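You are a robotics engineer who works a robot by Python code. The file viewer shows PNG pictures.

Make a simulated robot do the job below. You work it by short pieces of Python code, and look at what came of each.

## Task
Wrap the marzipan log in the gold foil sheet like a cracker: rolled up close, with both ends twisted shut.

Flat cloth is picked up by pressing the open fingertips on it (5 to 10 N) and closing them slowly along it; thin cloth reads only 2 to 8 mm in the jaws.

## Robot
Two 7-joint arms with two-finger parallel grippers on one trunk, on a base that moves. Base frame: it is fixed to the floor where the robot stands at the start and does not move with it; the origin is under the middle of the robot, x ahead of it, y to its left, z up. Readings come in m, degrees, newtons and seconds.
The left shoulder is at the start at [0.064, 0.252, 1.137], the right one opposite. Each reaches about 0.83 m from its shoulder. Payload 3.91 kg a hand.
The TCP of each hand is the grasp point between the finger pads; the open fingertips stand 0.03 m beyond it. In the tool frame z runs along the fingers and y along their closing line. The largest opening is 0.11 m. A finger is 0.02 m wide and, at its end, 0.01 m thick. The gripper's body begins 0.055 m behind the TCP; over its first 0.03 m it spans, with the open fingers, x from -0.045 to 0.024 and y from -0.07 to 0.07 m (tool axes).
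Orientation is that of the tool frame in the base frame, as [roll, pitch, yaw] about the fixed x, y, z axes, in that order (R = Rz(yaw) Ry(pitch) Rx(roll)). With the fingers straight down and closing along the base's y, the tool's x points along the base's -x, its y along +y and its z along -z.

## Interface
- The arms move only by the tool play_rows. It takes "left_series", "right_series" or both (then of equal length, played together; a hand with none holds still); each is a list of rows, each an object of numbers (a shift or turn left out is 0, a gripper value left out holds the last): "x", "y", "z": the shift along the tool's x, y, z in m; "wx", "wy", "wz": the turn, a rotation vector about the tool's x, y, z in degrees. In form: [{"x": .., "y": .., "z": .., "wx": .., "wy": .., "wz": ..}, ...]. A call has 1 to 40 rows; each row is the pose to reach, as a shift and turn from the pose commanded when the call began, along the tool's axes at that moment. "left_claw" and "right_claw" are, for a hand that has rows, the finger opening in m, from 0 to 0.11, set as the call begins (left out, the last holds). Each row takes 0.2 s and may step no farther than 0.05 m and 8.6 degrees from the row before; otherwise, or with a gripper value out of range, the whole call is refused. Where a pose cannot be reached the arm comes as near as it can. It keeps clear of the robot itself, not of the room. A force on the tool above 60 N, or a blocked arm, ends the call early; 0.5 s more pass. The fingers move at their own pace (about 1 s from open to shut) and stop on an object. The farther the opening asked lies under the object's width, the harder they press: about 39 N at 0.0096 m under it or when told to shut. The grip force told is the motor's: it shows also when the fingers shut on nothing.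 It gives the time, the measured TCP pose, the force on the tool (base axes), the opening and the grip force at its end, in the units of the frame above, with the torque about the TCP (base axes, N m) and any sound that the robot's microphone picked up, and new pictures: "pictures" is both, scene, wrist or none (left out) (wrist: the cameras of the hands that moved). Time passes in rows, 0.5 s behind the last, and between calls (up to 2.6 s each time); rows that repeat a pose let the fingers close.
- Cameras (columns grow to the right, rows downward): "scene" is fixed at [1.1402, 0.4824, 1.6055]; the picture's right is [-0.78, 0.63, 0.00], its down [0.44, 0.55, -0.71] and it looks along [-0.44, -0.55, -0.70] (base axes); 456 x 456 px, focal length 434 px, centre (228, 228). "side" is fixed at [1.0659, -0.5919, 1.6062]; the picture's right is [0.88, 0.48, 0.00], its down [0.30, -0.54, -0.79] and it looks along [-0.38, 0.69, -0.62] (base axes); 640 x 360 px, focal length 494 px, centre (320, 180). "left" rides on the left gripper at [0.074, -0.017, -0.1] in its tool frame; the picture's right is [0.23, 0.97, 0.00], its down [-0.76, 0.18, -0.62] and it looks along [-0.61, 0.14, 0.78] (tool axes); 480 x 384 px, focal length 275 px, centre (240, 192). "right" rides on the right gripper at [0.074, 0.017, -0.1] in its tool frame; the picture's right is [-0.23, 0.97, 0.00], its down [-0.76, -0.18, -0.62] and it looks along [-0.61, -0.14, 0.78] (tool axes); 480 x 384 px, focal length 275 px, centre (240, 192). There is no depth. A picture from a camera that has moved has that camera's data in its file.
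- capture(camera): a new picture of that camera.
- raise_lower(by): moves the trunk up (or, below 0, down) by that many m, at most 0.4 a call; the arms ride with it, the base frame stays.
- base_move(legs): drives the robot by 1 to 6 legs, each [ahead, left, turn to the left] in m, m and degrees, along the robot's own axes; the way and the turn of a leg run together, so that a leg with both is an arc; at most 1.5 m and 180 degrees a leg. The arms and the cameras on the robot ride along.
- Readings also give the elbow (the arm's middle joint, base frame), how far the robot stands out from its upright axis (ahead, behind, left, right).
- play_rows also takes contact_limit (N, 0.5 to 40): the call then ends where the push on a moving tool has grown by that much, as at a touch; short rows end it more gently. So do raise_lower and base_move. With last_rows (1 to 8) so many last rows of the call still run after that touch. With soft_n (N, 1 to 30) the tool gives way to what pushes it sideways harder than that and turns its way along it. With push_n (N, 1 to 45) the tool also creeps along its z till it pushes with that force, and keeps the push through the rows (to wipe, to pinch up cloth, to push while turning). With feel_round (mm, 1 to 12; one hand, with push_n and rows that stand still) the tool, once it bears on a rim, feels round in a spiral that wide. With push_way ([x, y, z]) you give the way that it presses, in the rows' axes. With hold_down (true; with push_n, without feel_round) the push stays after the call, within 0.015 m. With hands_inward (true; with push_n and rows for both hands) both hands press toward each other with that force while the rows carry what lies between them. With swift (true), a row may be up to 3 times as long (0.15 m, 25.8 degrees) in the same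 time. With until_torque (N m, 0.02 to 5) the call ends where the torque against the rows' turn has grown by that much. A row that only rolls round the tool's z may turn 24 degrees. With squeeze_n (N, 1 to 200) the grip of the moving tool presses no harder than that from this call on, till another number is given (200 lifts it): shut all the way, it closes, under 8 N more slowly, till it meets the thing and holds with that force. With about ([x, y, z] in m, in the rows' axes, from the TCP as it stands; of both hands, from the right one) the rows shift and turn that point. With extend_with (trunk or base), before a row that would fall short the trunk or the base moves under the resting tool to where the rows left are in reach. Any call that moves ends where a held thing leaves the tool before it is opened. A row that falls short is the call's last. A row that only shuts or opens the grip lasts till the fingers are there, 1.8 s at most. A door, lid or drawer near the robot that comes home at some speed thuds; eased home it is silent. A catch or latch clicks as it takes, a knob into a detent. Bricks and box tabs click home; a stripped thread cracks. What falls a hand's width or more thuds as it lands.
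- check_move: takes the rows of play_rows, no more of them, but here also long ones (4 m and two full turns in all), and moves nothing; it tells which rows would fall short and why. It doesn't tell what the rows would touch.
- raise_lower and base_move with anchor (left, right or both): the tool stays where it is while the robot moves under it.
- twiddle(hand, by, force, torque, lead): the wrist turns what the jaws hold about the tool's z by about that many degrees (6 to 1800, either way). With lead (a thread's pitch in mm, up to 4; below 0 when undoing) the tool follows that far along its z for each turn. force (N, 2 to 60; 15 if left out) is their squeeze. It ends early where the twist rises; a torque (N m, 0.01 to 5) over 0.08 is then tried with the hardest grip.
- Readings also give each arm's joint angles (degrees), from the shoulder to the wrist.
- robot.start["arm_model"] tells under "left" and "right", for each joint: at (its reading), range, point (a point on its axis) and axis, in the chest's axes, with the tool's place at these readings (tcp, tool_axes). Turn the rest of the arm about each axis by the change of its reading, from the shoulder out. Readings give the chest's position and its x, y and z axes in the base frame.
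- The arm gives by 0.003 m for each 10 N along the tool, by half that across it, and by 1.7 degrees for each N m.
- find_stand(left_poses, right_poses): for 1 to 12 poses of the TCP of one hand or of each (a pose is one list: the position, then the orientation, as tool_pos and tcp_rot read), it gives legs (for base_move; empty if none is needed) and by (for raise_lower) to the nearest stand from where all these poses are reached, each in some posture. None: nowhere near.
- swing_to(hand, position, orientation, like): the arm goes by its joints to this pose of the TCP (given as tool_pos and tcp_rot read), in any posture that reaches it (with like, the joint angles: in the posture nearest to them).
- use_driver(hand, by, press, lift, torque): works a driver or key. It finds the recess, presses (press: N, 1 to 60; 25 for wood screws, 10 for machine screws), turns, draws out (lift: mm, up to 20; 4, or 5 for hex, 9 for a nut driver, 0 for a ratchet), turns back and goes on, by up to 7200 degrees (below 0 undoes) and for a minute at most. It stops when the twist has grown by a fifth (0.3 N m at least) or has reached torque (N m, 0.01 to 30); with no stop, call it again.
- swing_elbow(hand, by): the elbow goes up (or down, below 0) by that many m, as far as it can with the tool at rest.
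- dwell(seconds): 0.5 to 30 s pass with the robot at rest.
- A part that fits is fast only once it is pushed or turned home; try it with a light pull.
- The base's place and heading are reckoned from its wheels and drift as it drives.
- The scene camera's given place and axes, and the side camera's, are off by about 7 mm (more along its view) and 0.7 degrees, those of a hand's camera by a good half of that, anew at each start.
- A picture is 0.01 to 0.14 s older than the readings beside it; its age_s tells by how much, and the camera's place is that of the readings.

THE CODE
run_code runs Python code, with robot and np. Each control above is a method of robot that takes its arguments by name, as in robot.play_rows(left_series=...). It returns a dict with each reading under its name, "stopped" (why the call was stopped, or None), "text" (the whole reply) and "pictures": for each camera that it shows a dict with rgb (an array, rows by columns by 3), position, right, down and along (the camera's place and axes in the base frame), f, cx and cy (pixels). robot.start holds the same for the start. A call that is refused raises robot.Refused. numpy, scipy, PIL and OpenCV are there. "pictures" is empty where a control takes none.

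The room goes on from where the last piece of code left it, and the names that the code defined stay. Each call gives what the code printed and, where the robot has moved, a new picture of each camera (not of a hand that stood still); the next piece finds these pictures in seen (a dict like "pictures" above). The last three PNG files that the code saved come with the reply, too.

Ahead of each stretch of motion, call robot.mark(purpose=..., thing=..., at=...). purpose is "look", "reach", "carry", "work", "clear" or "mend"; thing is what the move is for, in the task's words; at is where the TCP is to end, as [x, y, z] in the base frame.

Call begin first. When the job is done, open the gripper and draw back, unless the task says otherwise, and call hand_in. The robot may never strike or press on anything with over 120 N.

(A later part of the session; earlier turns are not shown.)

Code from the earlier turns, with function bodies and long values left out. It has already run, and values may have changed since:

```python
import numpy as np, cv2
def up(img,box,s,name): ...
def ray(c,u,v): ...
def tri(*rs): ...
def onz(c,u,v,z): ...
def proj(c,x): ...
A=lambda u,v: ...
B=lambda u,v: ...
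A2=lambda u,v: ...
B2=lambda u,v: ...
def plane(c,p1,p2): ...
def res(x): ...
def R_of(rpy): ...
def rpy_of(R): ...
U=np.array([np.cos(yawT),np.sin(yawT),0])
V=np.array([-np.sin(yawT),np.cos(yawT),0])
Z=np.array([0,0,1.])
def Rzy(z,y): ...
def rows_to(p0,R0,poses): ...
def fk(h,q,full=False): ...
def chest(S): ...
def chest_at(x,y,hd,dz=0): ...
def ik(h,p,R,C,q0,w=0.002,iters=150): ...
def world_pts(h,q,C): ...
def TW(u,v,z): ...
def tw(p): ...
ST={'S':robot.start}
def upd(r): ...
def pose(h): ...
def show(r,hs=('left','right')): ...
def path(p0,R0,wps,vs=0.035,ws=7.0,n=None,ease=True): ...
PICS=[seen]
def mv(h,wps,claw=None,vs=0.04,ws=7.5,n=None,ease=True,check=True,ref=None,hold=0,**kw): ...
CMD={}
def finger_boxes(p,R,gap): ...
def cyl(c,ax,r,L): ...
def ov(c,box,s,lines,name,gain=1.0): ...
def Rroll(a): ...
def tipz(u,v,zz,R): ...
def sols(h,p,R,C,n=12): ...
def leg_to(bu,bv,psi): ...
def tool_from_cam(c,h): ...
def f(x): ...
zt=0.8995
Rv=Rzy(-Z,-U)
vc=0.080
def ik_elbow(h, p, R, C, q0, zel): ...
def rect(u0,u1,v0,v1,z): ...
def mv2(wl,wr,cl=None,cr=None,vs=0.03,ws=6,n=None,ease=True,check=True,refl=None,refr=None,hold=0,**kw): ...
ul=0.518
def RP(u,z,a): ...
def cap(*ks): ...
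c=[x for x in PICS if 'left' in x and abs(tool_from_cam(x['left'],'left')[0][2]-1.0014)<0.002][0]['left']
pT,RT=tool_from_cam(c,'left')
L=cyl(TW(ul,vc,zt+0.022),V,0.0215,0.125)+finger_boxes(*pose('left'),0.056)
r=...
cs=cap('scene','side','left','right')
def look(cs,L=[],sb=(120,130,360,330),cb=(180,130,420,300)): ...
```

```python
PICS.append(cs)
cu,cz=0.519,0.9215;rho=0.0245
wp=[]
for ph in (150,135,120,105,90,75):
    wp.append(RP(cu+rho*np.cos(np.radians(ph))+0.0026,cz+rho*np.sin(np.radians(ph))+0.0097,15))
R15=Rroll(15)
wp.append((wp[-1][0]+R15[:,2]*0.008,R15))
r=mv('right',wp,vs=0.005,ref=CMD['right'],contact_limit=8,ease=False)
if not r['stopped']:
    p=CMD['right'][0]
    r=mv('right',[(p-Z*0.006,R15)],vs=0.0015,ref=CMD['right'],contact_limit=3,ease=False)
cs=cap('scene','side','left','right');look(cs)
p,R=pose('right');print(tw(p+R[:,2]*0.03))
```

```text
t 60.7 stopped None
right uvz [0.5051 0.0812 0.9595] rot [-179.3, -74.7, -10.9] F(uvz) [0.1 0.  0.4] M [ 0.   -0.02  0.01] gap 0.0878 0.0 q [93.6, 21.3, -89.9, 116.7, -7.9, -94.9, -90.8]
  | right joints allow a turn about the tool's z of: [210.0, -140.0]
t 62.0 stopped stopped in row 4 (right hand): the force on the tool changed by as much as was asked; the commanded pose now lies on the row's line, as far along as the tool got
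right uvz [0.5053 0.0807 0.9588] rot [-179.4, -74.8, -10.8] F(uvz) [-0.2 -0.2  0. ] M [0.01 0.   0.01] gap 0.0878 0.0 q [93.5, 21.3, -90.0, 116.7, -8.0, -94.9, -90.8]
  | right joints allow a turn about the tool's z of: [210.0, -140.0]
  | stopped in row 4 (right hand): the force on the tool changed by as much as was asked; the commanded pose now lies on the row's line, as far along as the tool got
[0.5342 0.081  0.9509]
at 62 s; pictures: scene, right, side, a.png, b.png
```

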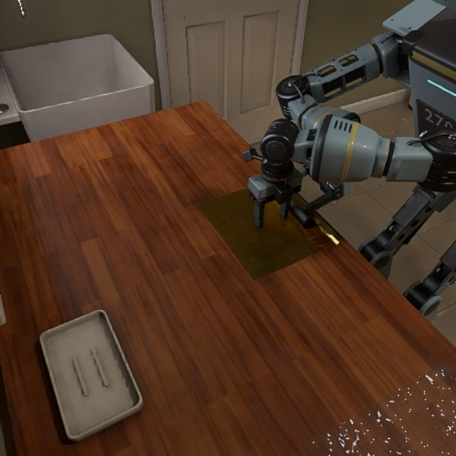

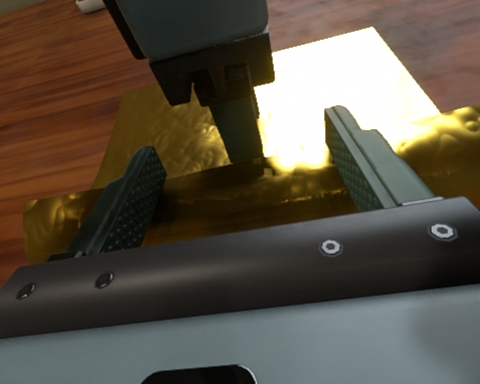

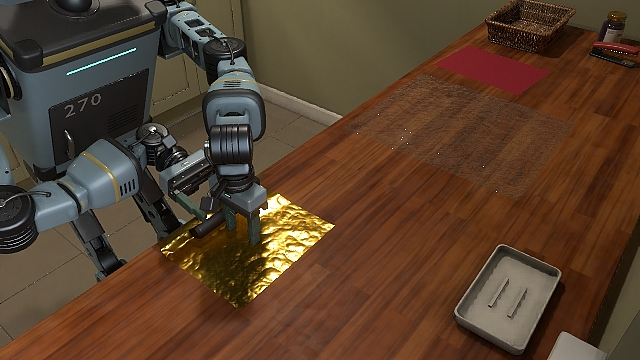

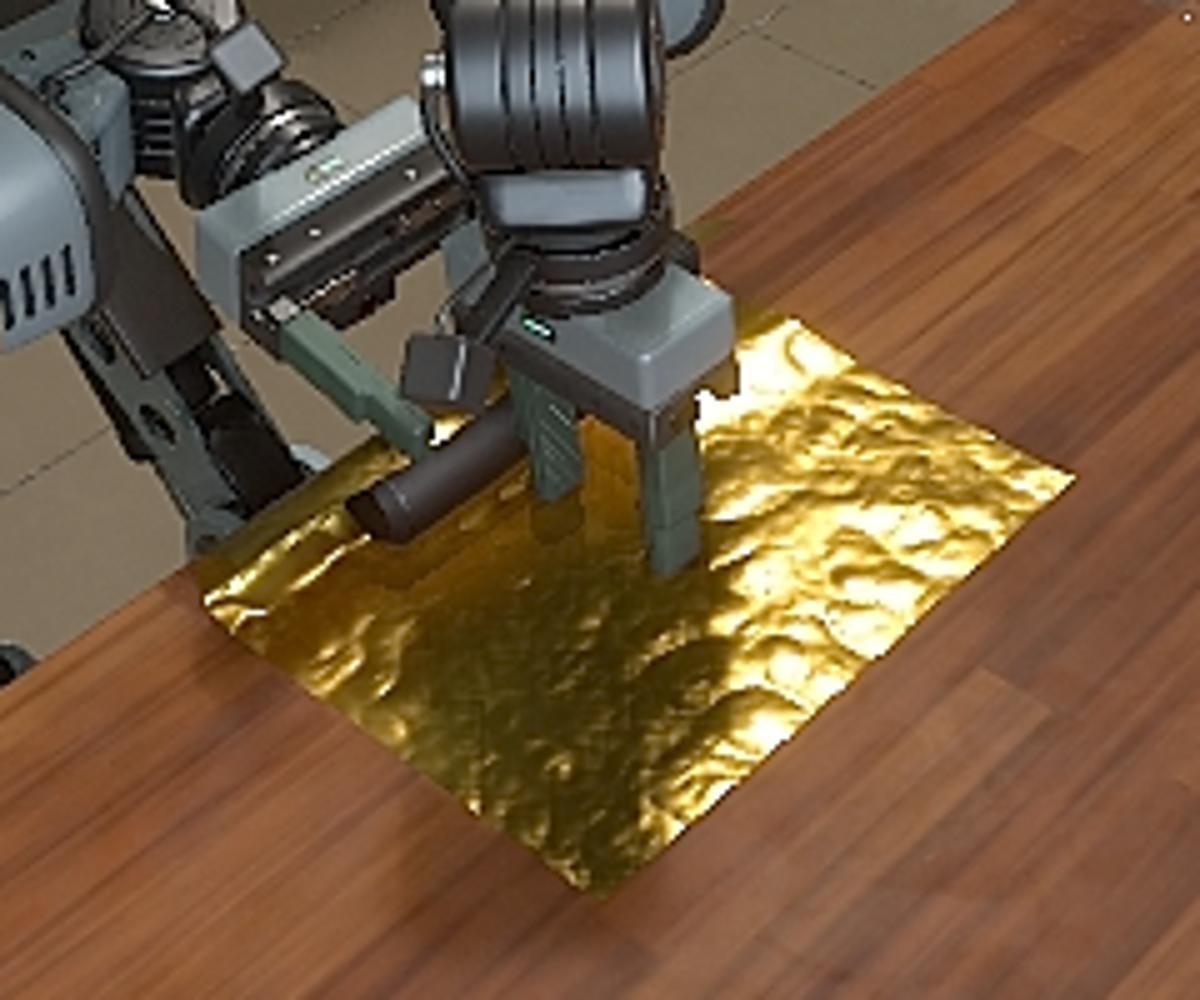

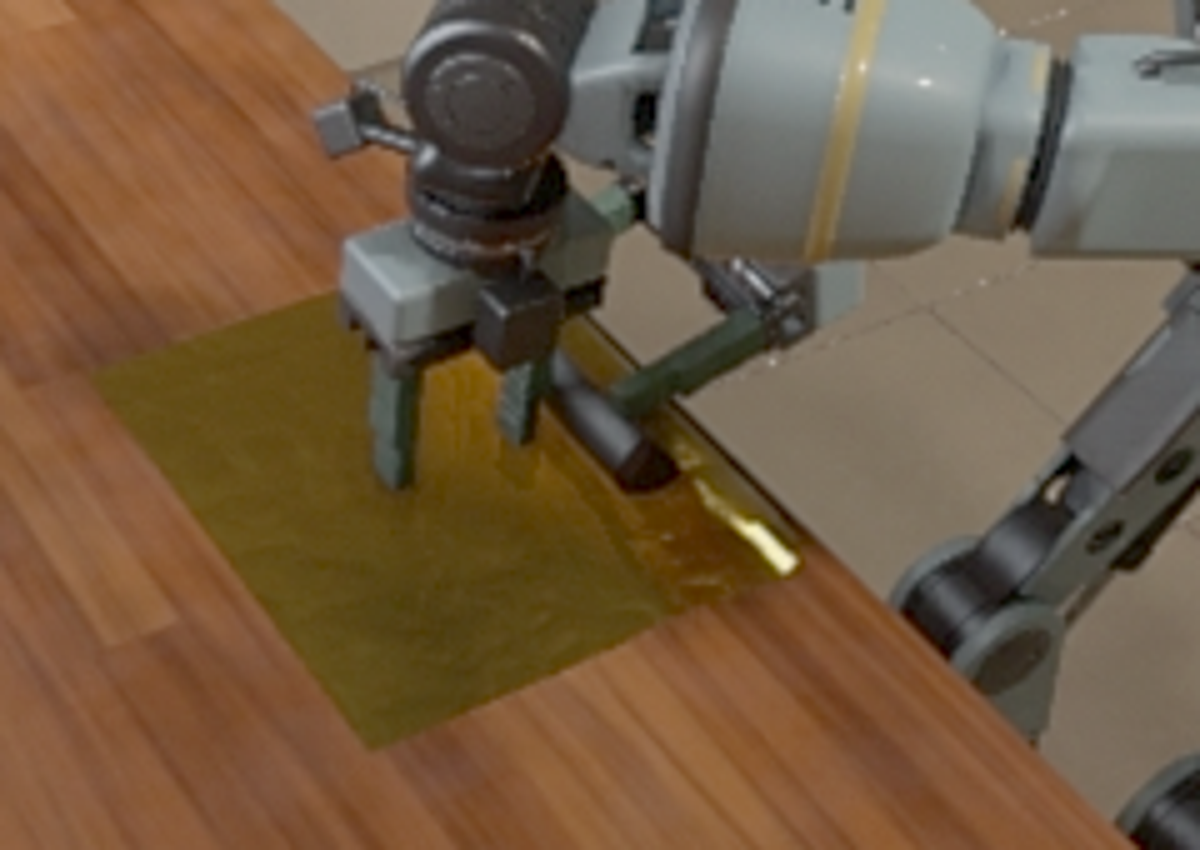

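```python
PICS.append(cs)
p,R=pose('right')
r=upd(robot.play_rows(right_series=[dict(x=-0.0007)]*2,push_n=3.5,push_way=[-1,0,0],hold_down=True));show(r,('right',))
robot.mark(purpose='clear',thing='marzipan log',at=list(map(float,TW(0.55,0.33,1.03))))
r=mv('left',[(TW(0.590,vc,0.945),Rv),(TW(0.595,vc+0.01,1.0),Rv),(TW(0.59,0.2,1.04),Rv),(TW(0.56,0.36,1.04),Rv)],vs=0.03,claw=0.075)
show(r,('right',))
cs=cap('scene','side','right');look(cs)
```

```text
t 62.5 stopped None
right uvz [0.5043 0.0798 0.9592] rot [-179.5, -75.0, -10.8] F(uvz) [-0.  -1.4  5.4] M [-0.11 -0.12  0.05] gap 0.0878 0.0 q [93.3, 21.2, -90.2, 116.7, -8.6, -95.0, -90.7]
  | right joints allow a turn about the tool's z of: [210.0, -140.0]
t 65.8 stopped None
left uvz [0.5596 0.361  1.0401] rot [179.9, 0.0, -100.6] F(uvz) [-1.2  0.2 -0.3] M [-0.02 -0.02  0.02] gap 0.0756 0.0 q [124.3, 35.5, -85.7, 75.7, -86.0, 100.0, -49.0]
  | left joints allow a turn about the tool's z of: [120.0, -220.0]
t 65.8 stopped None
right uvz [0.5047 0.0797 0.9592] rot [-179.5, -74.9, -10.8] F(uvz) [ 0.4 -0.2  3.9] M [-0.04 -0.07  0.03] gap 0.0878 0.1 q [93.4, 21.3, -90.1, 116.7, -8.5, -94.9, -90.7]
  | left joints allow a turn about the tool's z of: [120.0, -220.0]
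at 66 s; pictures: scene, left, side, a.png, b.png
```

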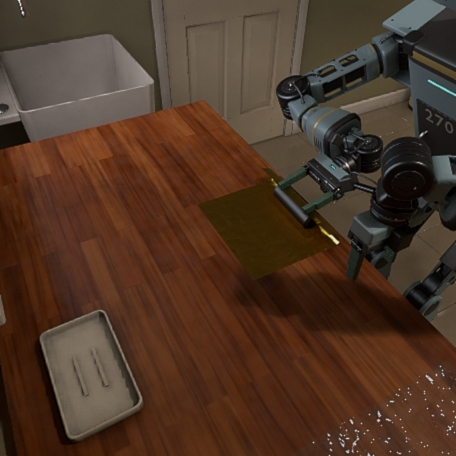

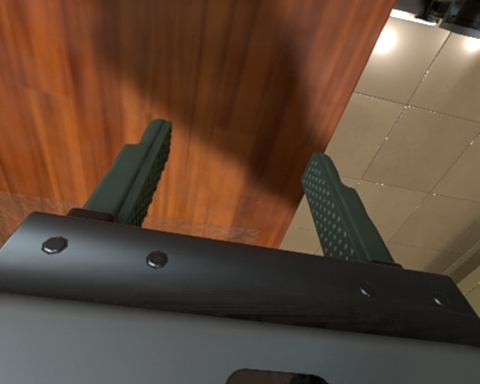

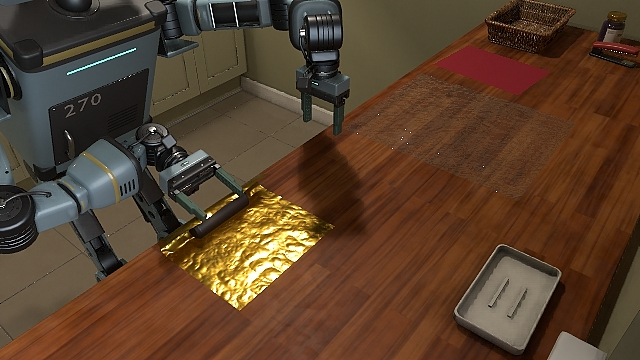

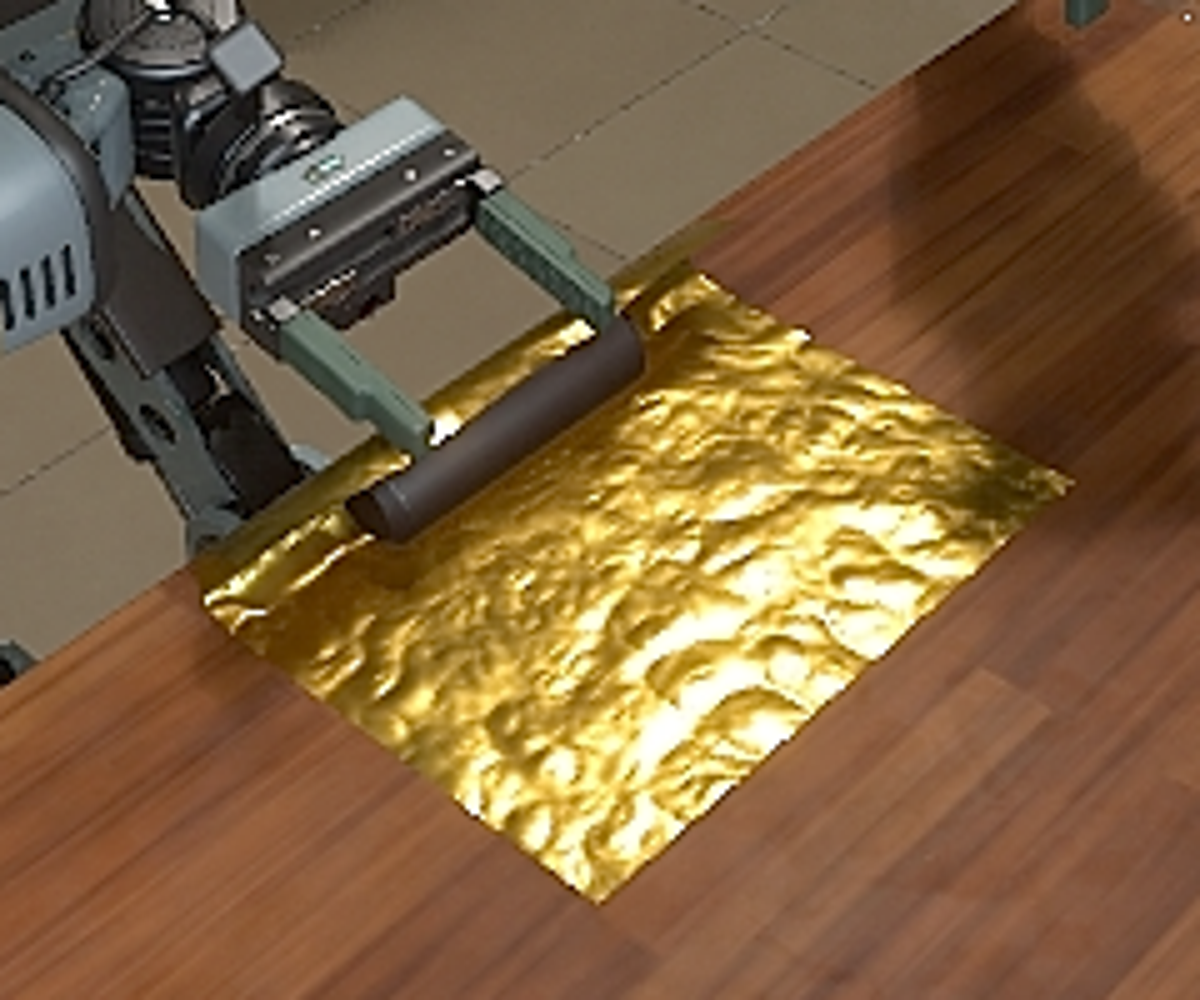

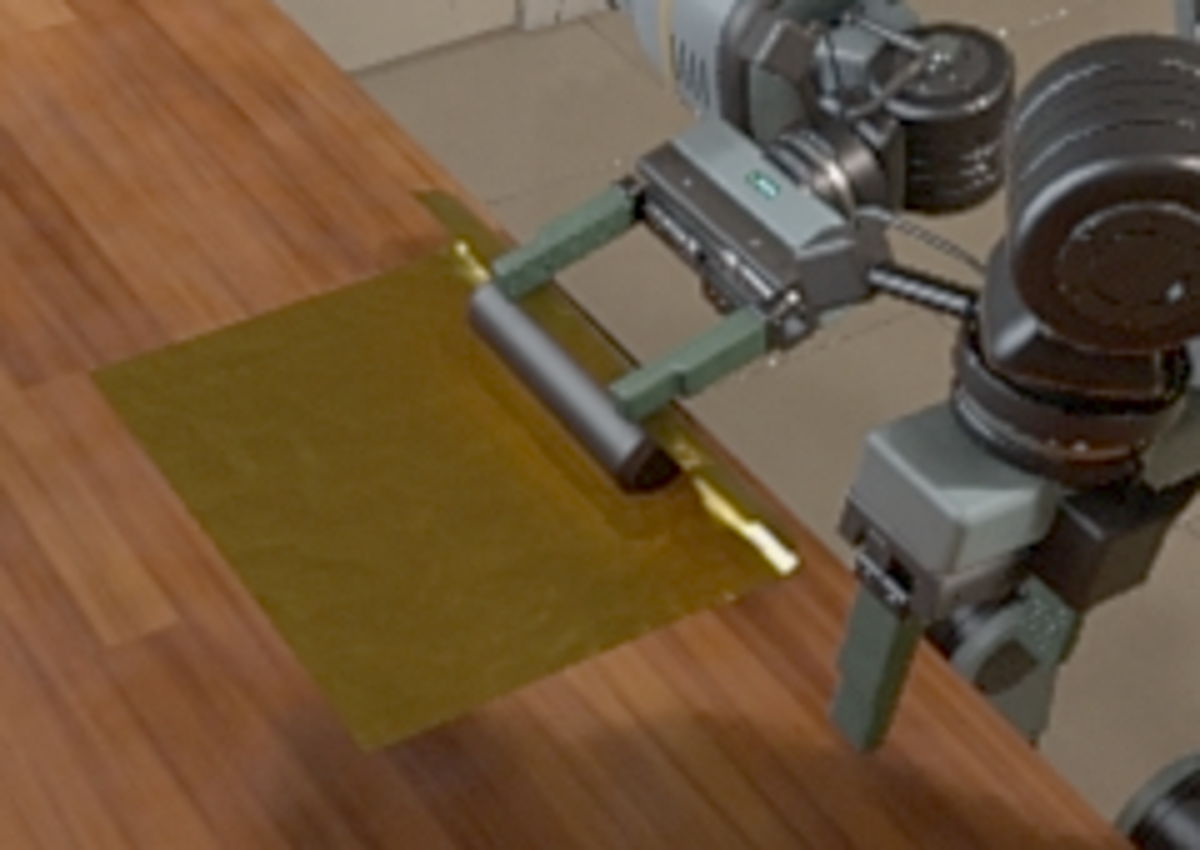

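```python
PICS.append(cs)
def roll(s,f=4,**kw):
    p,R=pose('right');d=s*(U+R15[:,2])
    robot.mark(purpose='work',thing='marzipan log in the gold foil sheet',at=list(map(float,p+d)))
    r=mv('right',[(p+d,R15)],vs=0.008,push_n=f,push_way=[-1,0,0],**kw);p,R=pose('right');print('tip',tw(p+R[:,2]*0.03));return r
r=roll(0.025,hold_down=True)
cs=cap('scene','side','right');look(cs)
```

```text
t 67.9 stopped None
right uvz [0.5537 0.0814 0.9542] rot [-179.6, -75.2, -11.0] F(uvz) [ 0.8 -0.4  5. ] M [0.03 0.01 0.04] gap 0.0878 0.0 q [94.2, 20.3, -88.7, 107.2, -7.3, -86.7, -90.7]
  | right joints allow a turn about the tool's z of: [210.0, -140.0]
tip [0.5827 0.0815 0.9465]
at 68 s; pictures: scene, right, side, a.png, b.png
```

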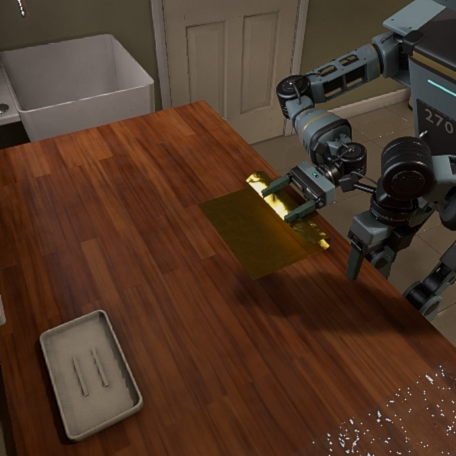

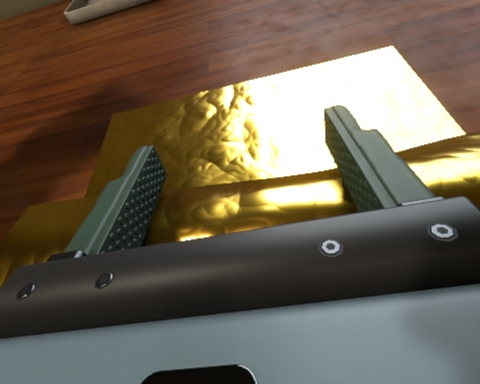

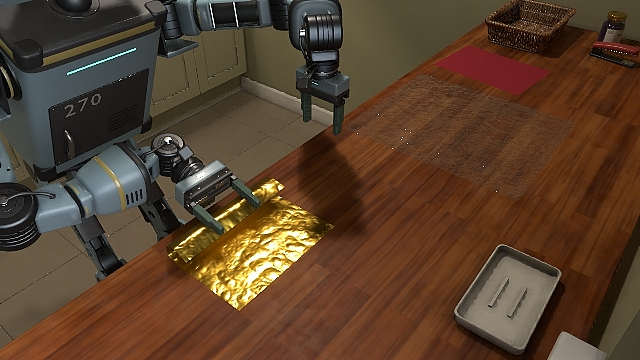

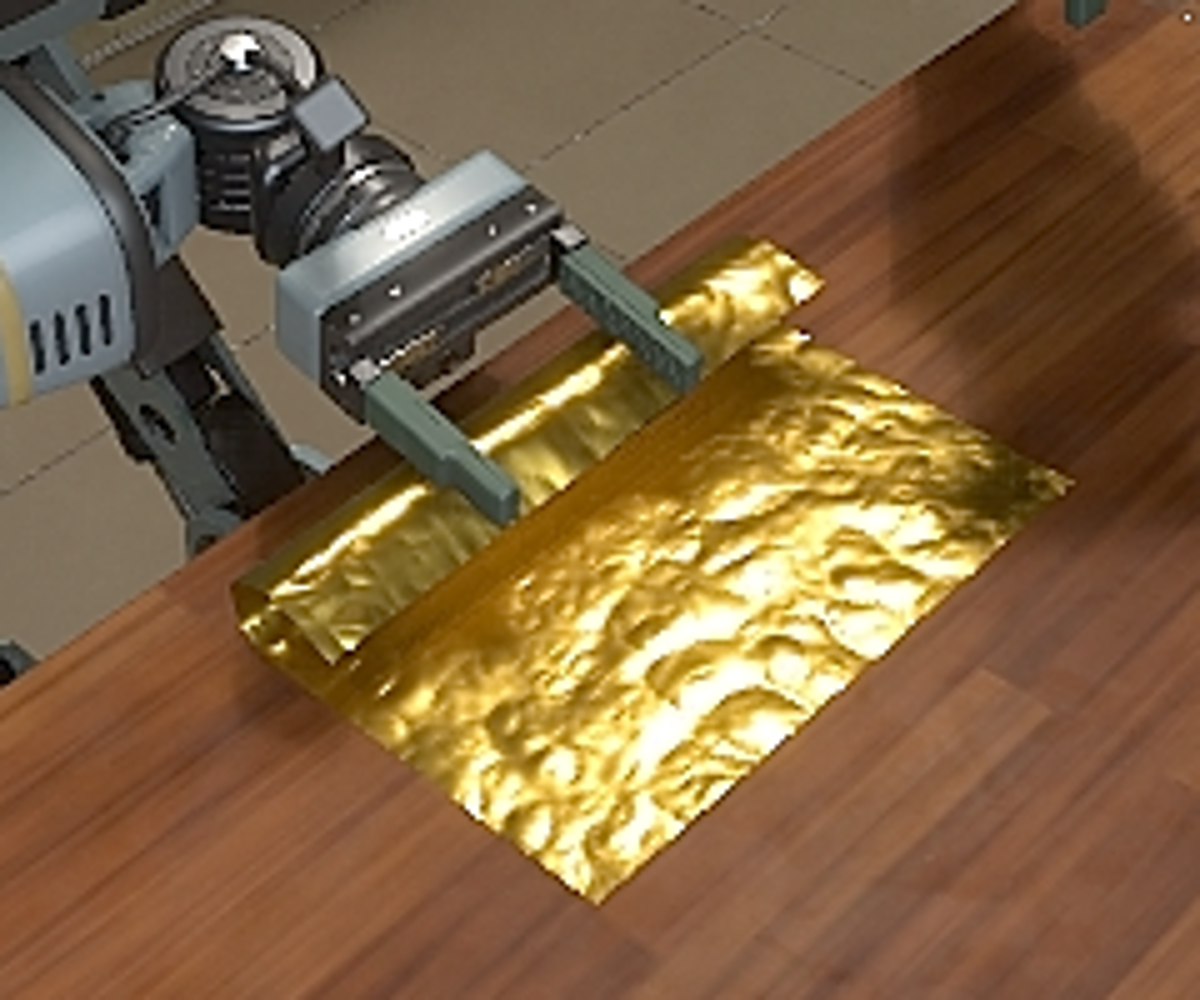

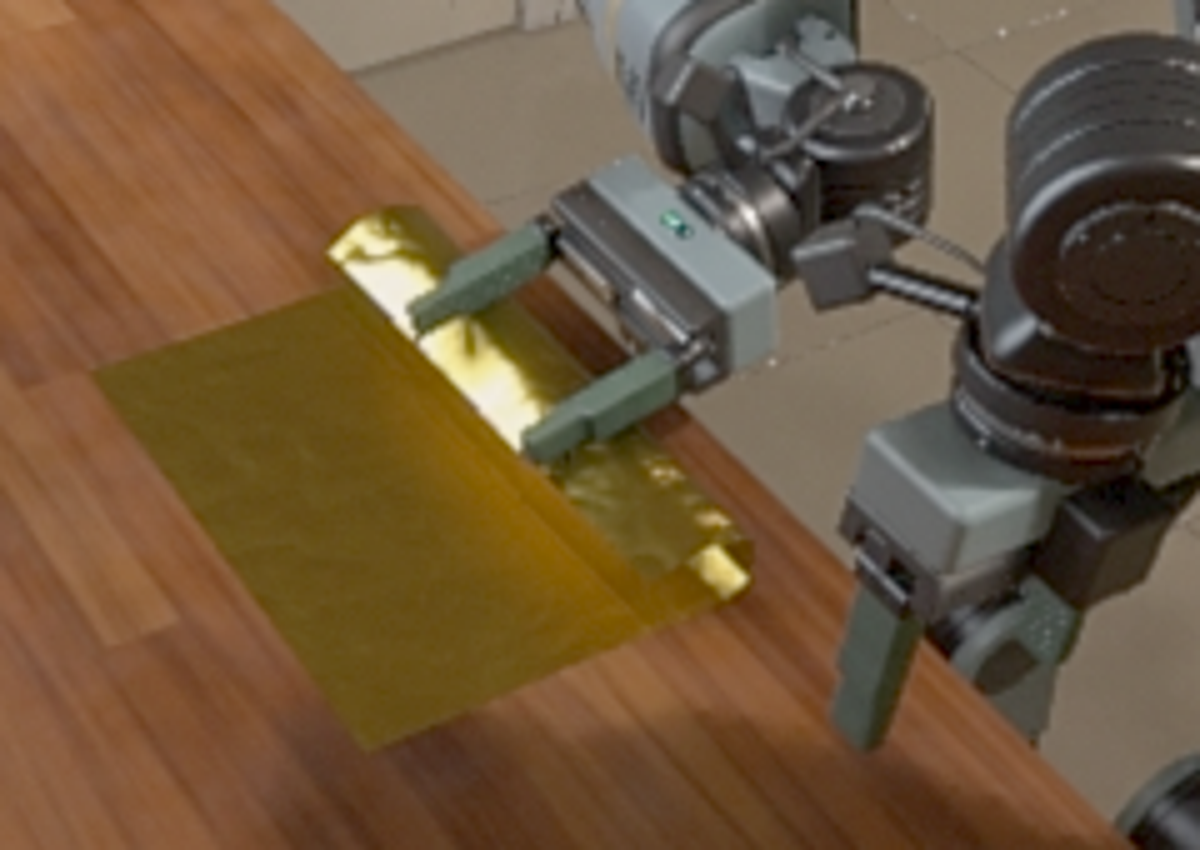

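```python
PICS.append(cs)
SB=np.array([-14,0])/5;CB=np.array([-11,11])/5
def T2(cs,a,b,sb=(120,130),cb=(180,130),s=5):
    x,er=tri(ray(cs['side'],*(np.array(a)/s+sb-SB)),ray(cs['scene'],*(np.array(b)/s+cb-CB)));return tw(x),er
print('far corners',T2(cs,(597,905),(92,370)),T2(cs,(1075,482),(370,752)))
print('lead corners',T2(cs,(330,665),(327,250)),T2(cs,(826,282),(645,578)))
print('tip R',T2(cs,(505,495),(412,305)))
ov(cs['side'],(155,225,215,285),16,[],'a.png',1.3);ov(cs['scene'],(290,215,345,265),16,[],'b.png',1.8)
ov(cs['right'],(0,60,480,280),3,[],'c.png',1.3)
```

```text
far corners (array([ 0.7128, -0.0555,  0.8993]), [0.0004, 0.0004]) (array([0.7136, 0.2156, 0.9014]), [0.001, 0.001])
lead corners (array([ 0.5783, -0.0563,  0.9258]), [0.0019, 0.0019]) (array([0.5791, 0.214 , 0.9387]), [0.002, 0.002])
tip R (array([0.5826, 0.0286, 0.9526]), [0.0009, 0.0009])
at 68 s; pictures: a.png, b.png, c.png
```

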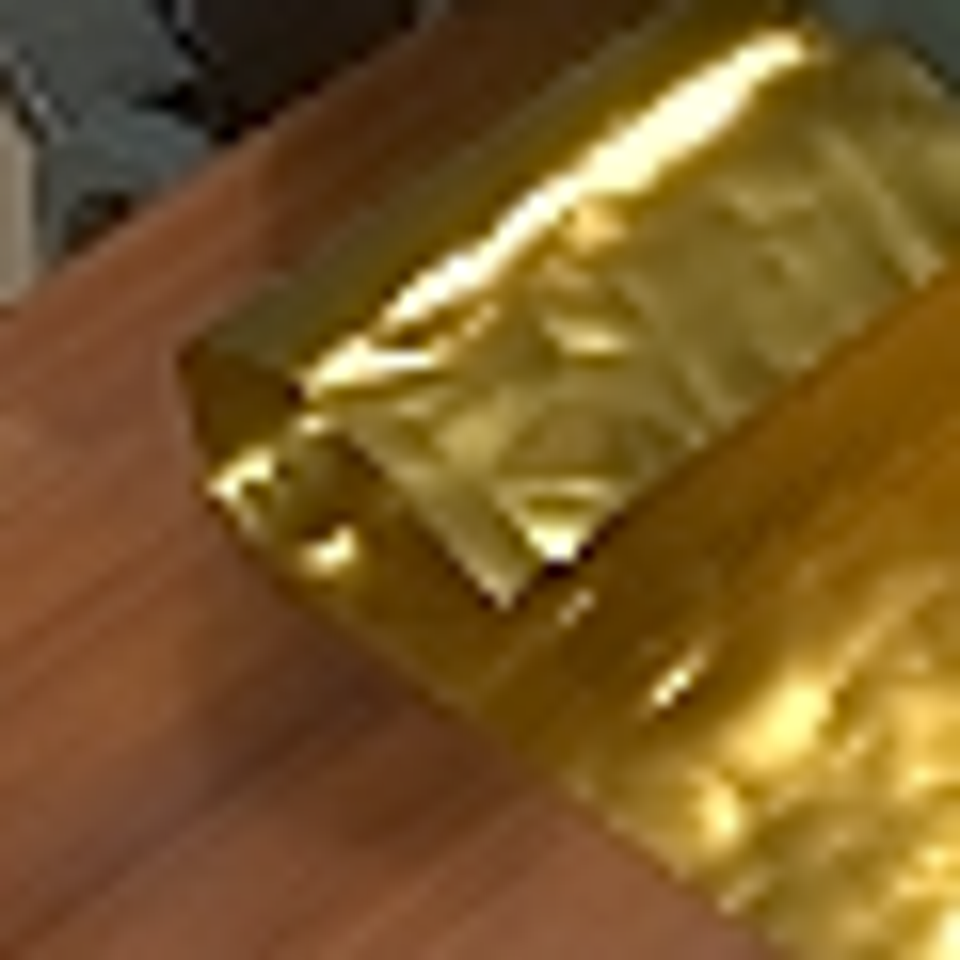

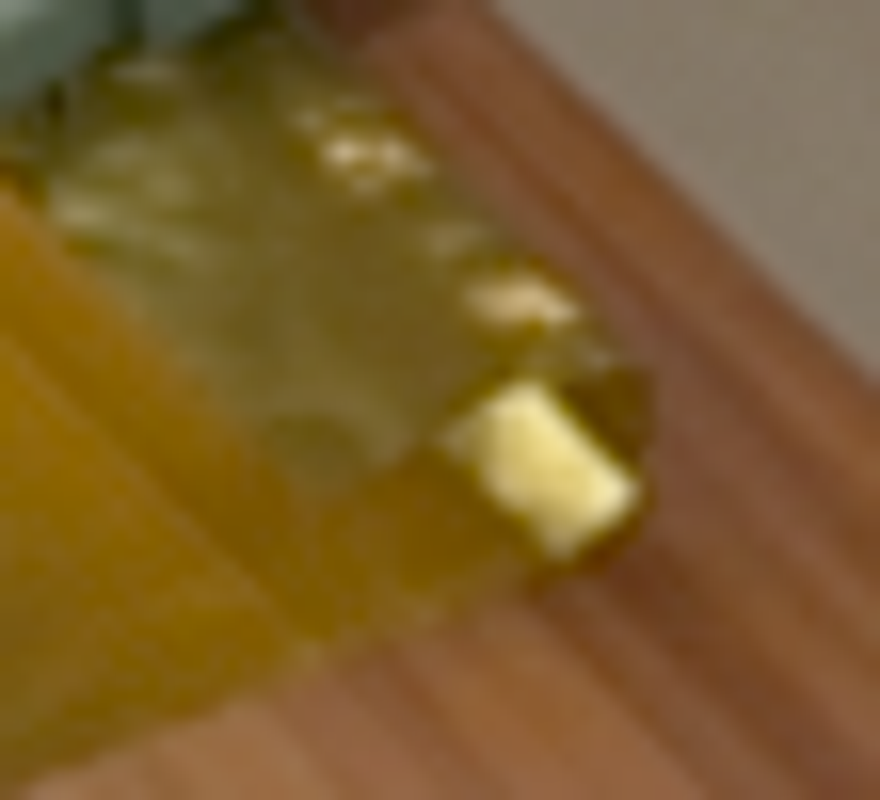

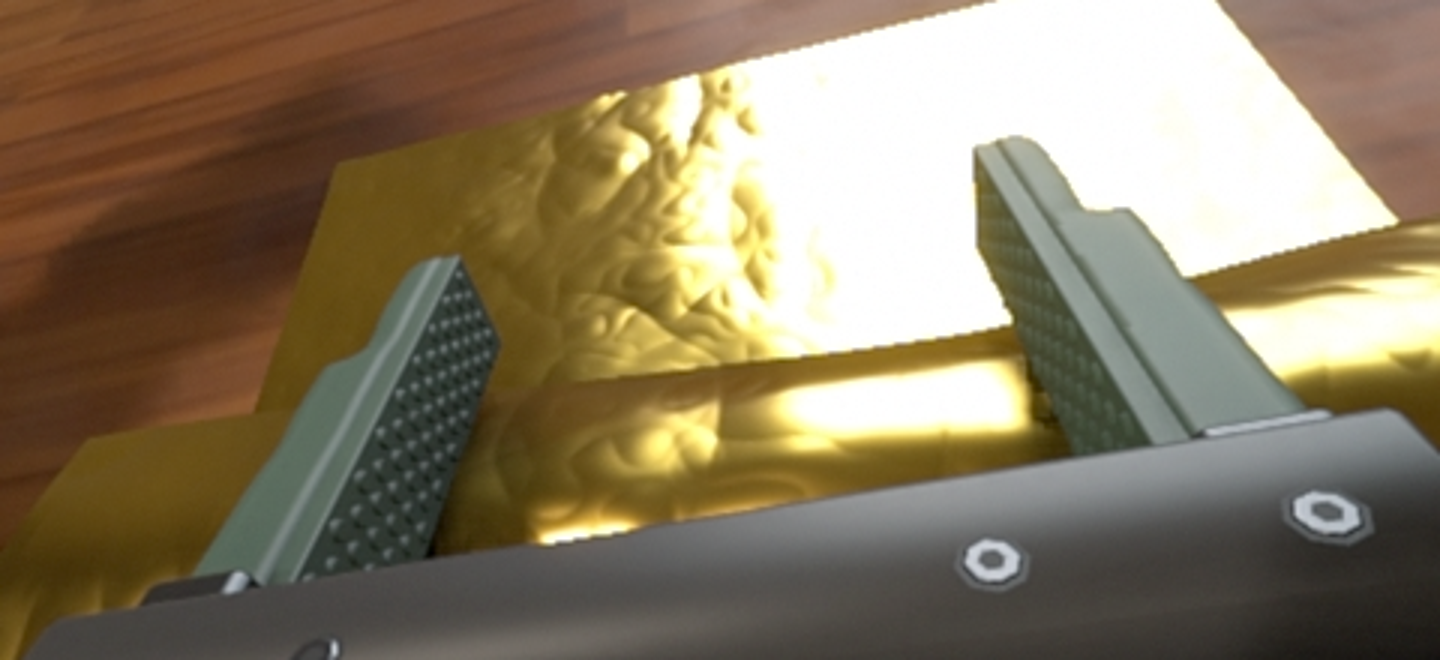

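```python
def onv(c,uv,v):
    o,d=ray(c,*uv);return tw(o+d*(v-o@V)/(d@V))
print('right end')
for q_ in((505,605),(420,505),(330,420),(290,385),(180,355),(205,490),(260,570),(470,715)):
    print(onv(cs['side'],np.array(q_)/16+[155,225]-SB,-0.056)[[0,2]])
print('left end')
for q_ in((315,495),(440,435),(535,378),(650,375),(640,490),(560,560),(310,670)):
    print(onv(cs['scene'],np.array(q_)/16+[290,215]-CB,0.215)[[0,2]])
print('left end from side')
for q_ in((826,282),(795,262),(765,238),(735,238)):
    print(onv(cs['side'],np.array(q_)/5+[120,130]-SB,0.215)[[0,2]])
print('right end from scene')
for q_ in((327,250),(358,218),(392,205),(420,208)):
    print(onv(cs['scene'],np.array(q_)/5+[180,130]-CB,-0.056)[[0,2]])
print('middle lead edge')
for uv in((600,380),(800,357),(1000,327)):
    o,d=ray(cs['right'],uv[0]/3,uv[1]/3+60+5);print(tw(o+d*(0.578-o@U)/(d@U)))
```

```text
right end
[0.5782 0.928 ]
[0.5648 0.9355]
[0.5495 0.9393]
[0.5425 0.9405]
[0.5187 0.9299]
[0.516  0.9051]
[0.5242 0.8967]
[0.5645 0.8996]
left end
[0.5794 0.9365]
[0.5593 0.9381]
[0.5444 0.9418]
[0.5233 0.9321]
[0.5198 0.9077]
[0.5319 0.8996]
[0.5739 0.899 ]
left end from side
[0.5763 0.9386]
[0.5582 0.9405]
[0.5407 0.945 ]
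[0.5217 0.9357]
right end from scene
[0.5798 0.9248]
[0.5624 0.9387]
[0.5425 0.9397]
[0.5253 0.9318]
middle lead edge
[0.578  0.1105 0.9242]
[0.578  0.0705 0.9197]
[0.578  0.0316 0.9176]
at 68 s; pictures: none, as the robot has not moved
```

```python
S=ST['S'];print(tw(np.array(S['right_elbow'])),S['robot x, y, heading'])
C=chest(S);C2=(C[0]+U*0.11,C[1])
def Rtuck(b): b=np.radians(b);return Rzy(-Z*np.cos(b)-U*np.sin(b),-V)
Rt=Rtuck(20)
p,R=pose('right');q,er=ik('right',p,R,C2,S['right_joint angles']);print(q.round(0),er,tw(world_pts('right',q,C2)[3]))
for u,z_ in((0.59,0.99),(0.60,0.907),(0.64,0.907)):
    q,er=ik('left',tipz(u,vc,z_,Rt),Rt,C2,[116,0,-90,50,-90,100,50]);print(q.round(0),er,tw(world_pts('left',q,C2)[3]))
```

```text
[ 0.3217 -0.2207  1.0107] [-0.0136, 0.1186, -10.9]
[  90.   20.  -93.  126.  -13. -106.  -91.] 4.38206562978753e-05 [ 0.4248 -0.2226  0.9912]
[119.  -5. -81.  50. -77. 109.  59.] 4.157745340777946e-07 [0.4659 0.3117 1.1538]
[112.  -6. -85.  47. -81. 103.  54.] 0.00013714586698461114 [0.4644 0.3056 1.1121]
[114. -21. -88.  11. -82. 105.  34.] 0.0029739443035851393 [0.4365 0.2201 1.1247]
at 68 s; pictures: none, as the robot has not moved
```

```python
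robot.mark(purpose='reach',thing='gold foil sheet',at=list(map(float,tipz(0.595,vc,0.91,Rt))))
r=upd(robot.base_move(legs=[[0.12,-0.02,0.0]],anchor='right'));show(r);print(tw(np.array(r['right_elbow'])),r['robot x, y, heading'])
cs=cap('scene','side','right');p,R=pose('right');look(cs,finger_boxes(p,R,0.088))
```

```text
t 71.2 stopped None
left uvz [0.6825 0.3407 1.0407] rot [179.8, 0.0, -100.5] F(uvz) [-0.5 -0.1  0. ] M [-0.01 -0.01  0.  ] gap 0.0756 0.1 q [124.3, 35.5, -85.8, 75.8, -85.9, 100.0, -49.0]
right uvz [0.5574 0.0811 0.9525] rot [179.8, -75.1, -10.5] F(uvz) [ 0.8 -1.3  2.9] M [-0.02  0.02 -0.05] gap 0.0878 0.1 q [89.8, 15.9, -93.6, 124.2, -13.6, -108.6, -90.9]
[ 0.4422 -0.219   0.986 ] [0.1025, 0.081, -10.6]
at 71 s; pictures: scene, right, left, side, a.png, b.png
```

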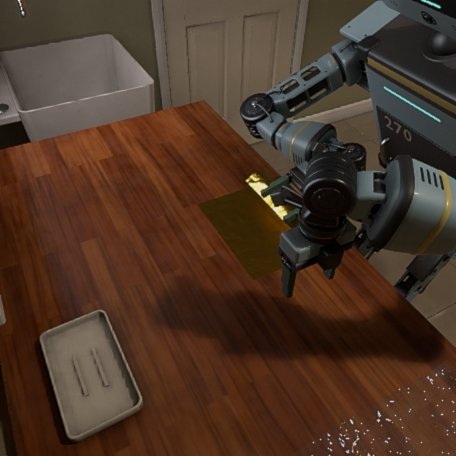

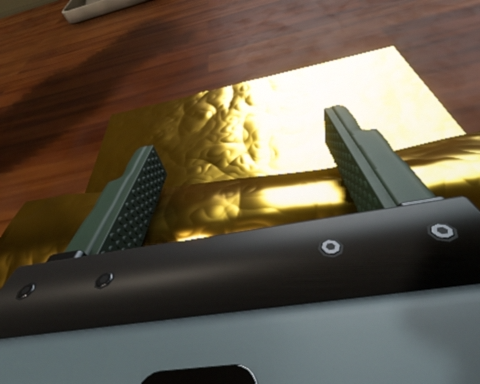

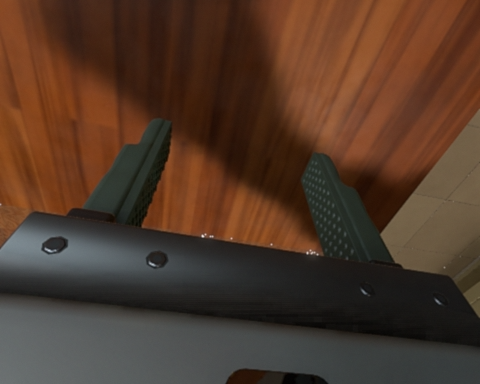

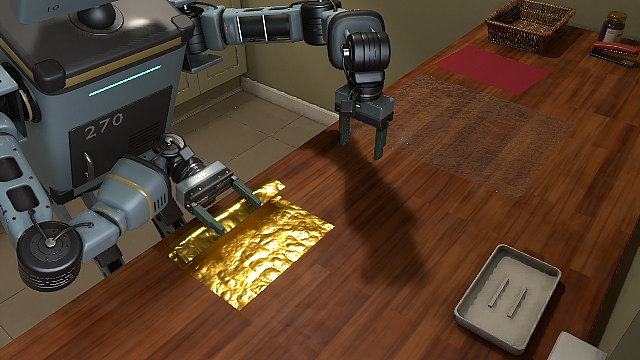

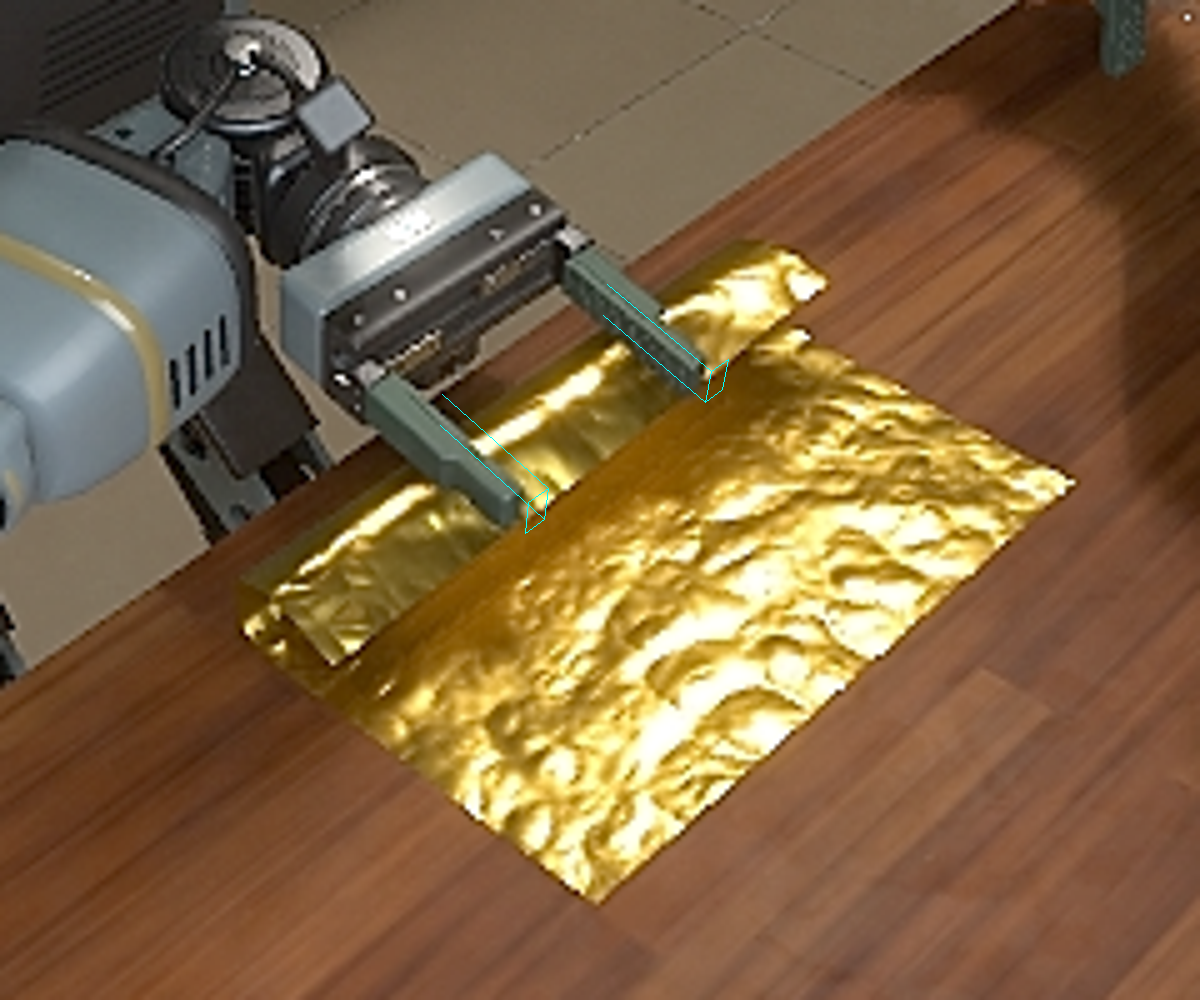

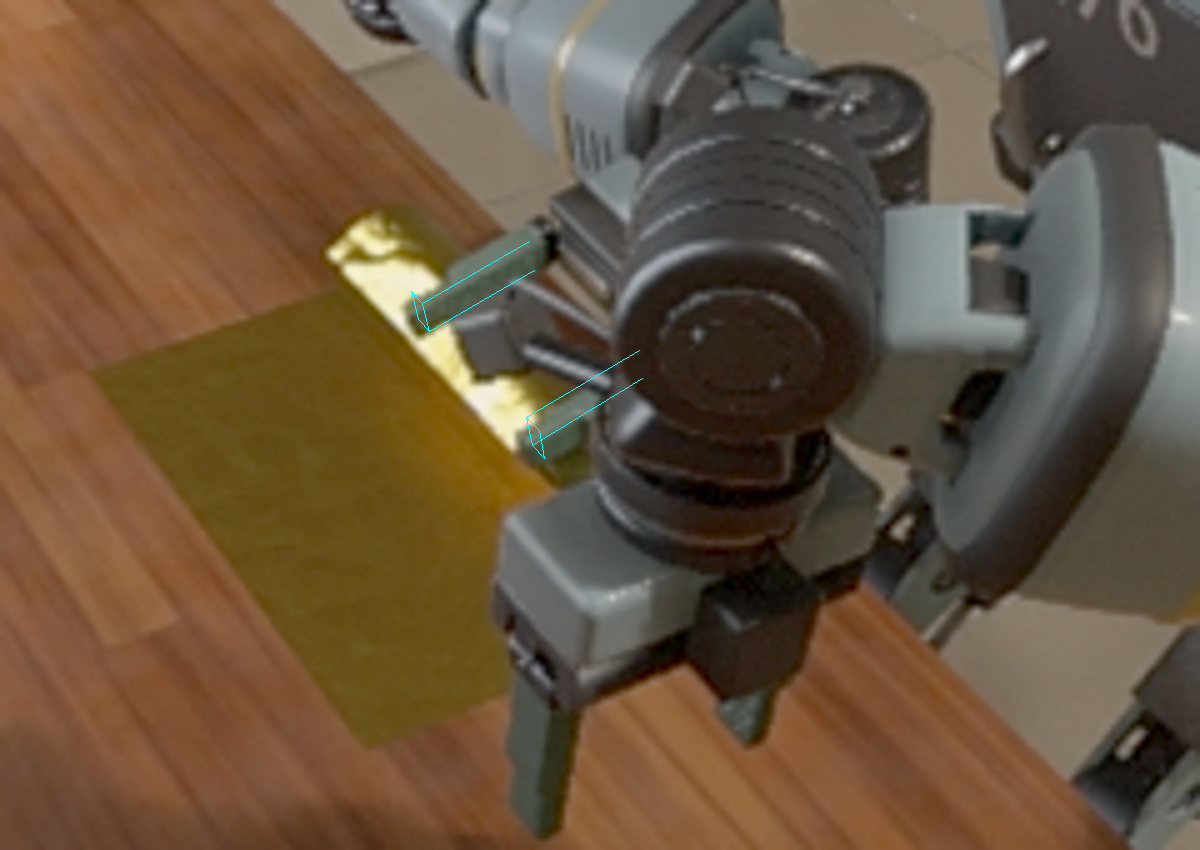

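```python
PICS.append(cs)
r=roll(0.016,hold_down=True)
vr=tw(pose('right')[0])[1]
robot.mark(purpose='reach',thing='gold foil sheet',at=list(map(float,tipz(0.602,vr,0.965,Rt))))
r=mv('left',[(tipz(0.625,0.13,1.0,Rt),Rt),(tipz(0.612,vr,0.985,Rt),Rt),(tipz(0.604,vr,0.968,Rt),Rt)],claw=0.05,vs=0.03)
show(r,('right',))
cs=cap('scene','side','right','left');look(cs)
```

```text
t 72.7 stopped None
right uvz [0.5894 0.0806 0.948 ] rot [179.7, -74.6, -10.5] F(uvz) [ 0.5 -0.2  6.8] M [-0.14  0.13  0.03] gap 0.0878 0.4 q [90.5, 16.9, -91.9, 119.5, -11.7, -102.7, -90.8]
  | right joints allow a turn about the tool's z of: [210.0, -140.0]
tip [0.6183 0.0806 0.94  ]
t 76.5 stopped None
left uvz [0.6165 0.0834 0.9954] rot [179.9, 20.1, -10.8] F(uvz) [-0.6  0.6 -1. ] M [-0.02 -0.    0.01] gap 0.0503 0.1 q [124.3, 0.0, -96.7, 55.8, -63.3, 100.0, 56.4]
  | left joints allow a turn about the tool's z of: [230.0, -120.0]
t 76.5 stopped None
right uvz [0.5891 0.0808 0.9479] rot [179.8, -74.5, -10.6] F(uvz) [ 0.7 -0.4  3.9] M [-0.12  0.11  0.02] gap 0.0878 0.1 q [90.5, 17.0, -91.8, 119.4, -11.6, -102.6, -90.8]
  | left joints allow a turn about the tool's z of: [230.0, -120.0]
at 76 s; pictures: scene, right, left, side, a.png, b.png
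```

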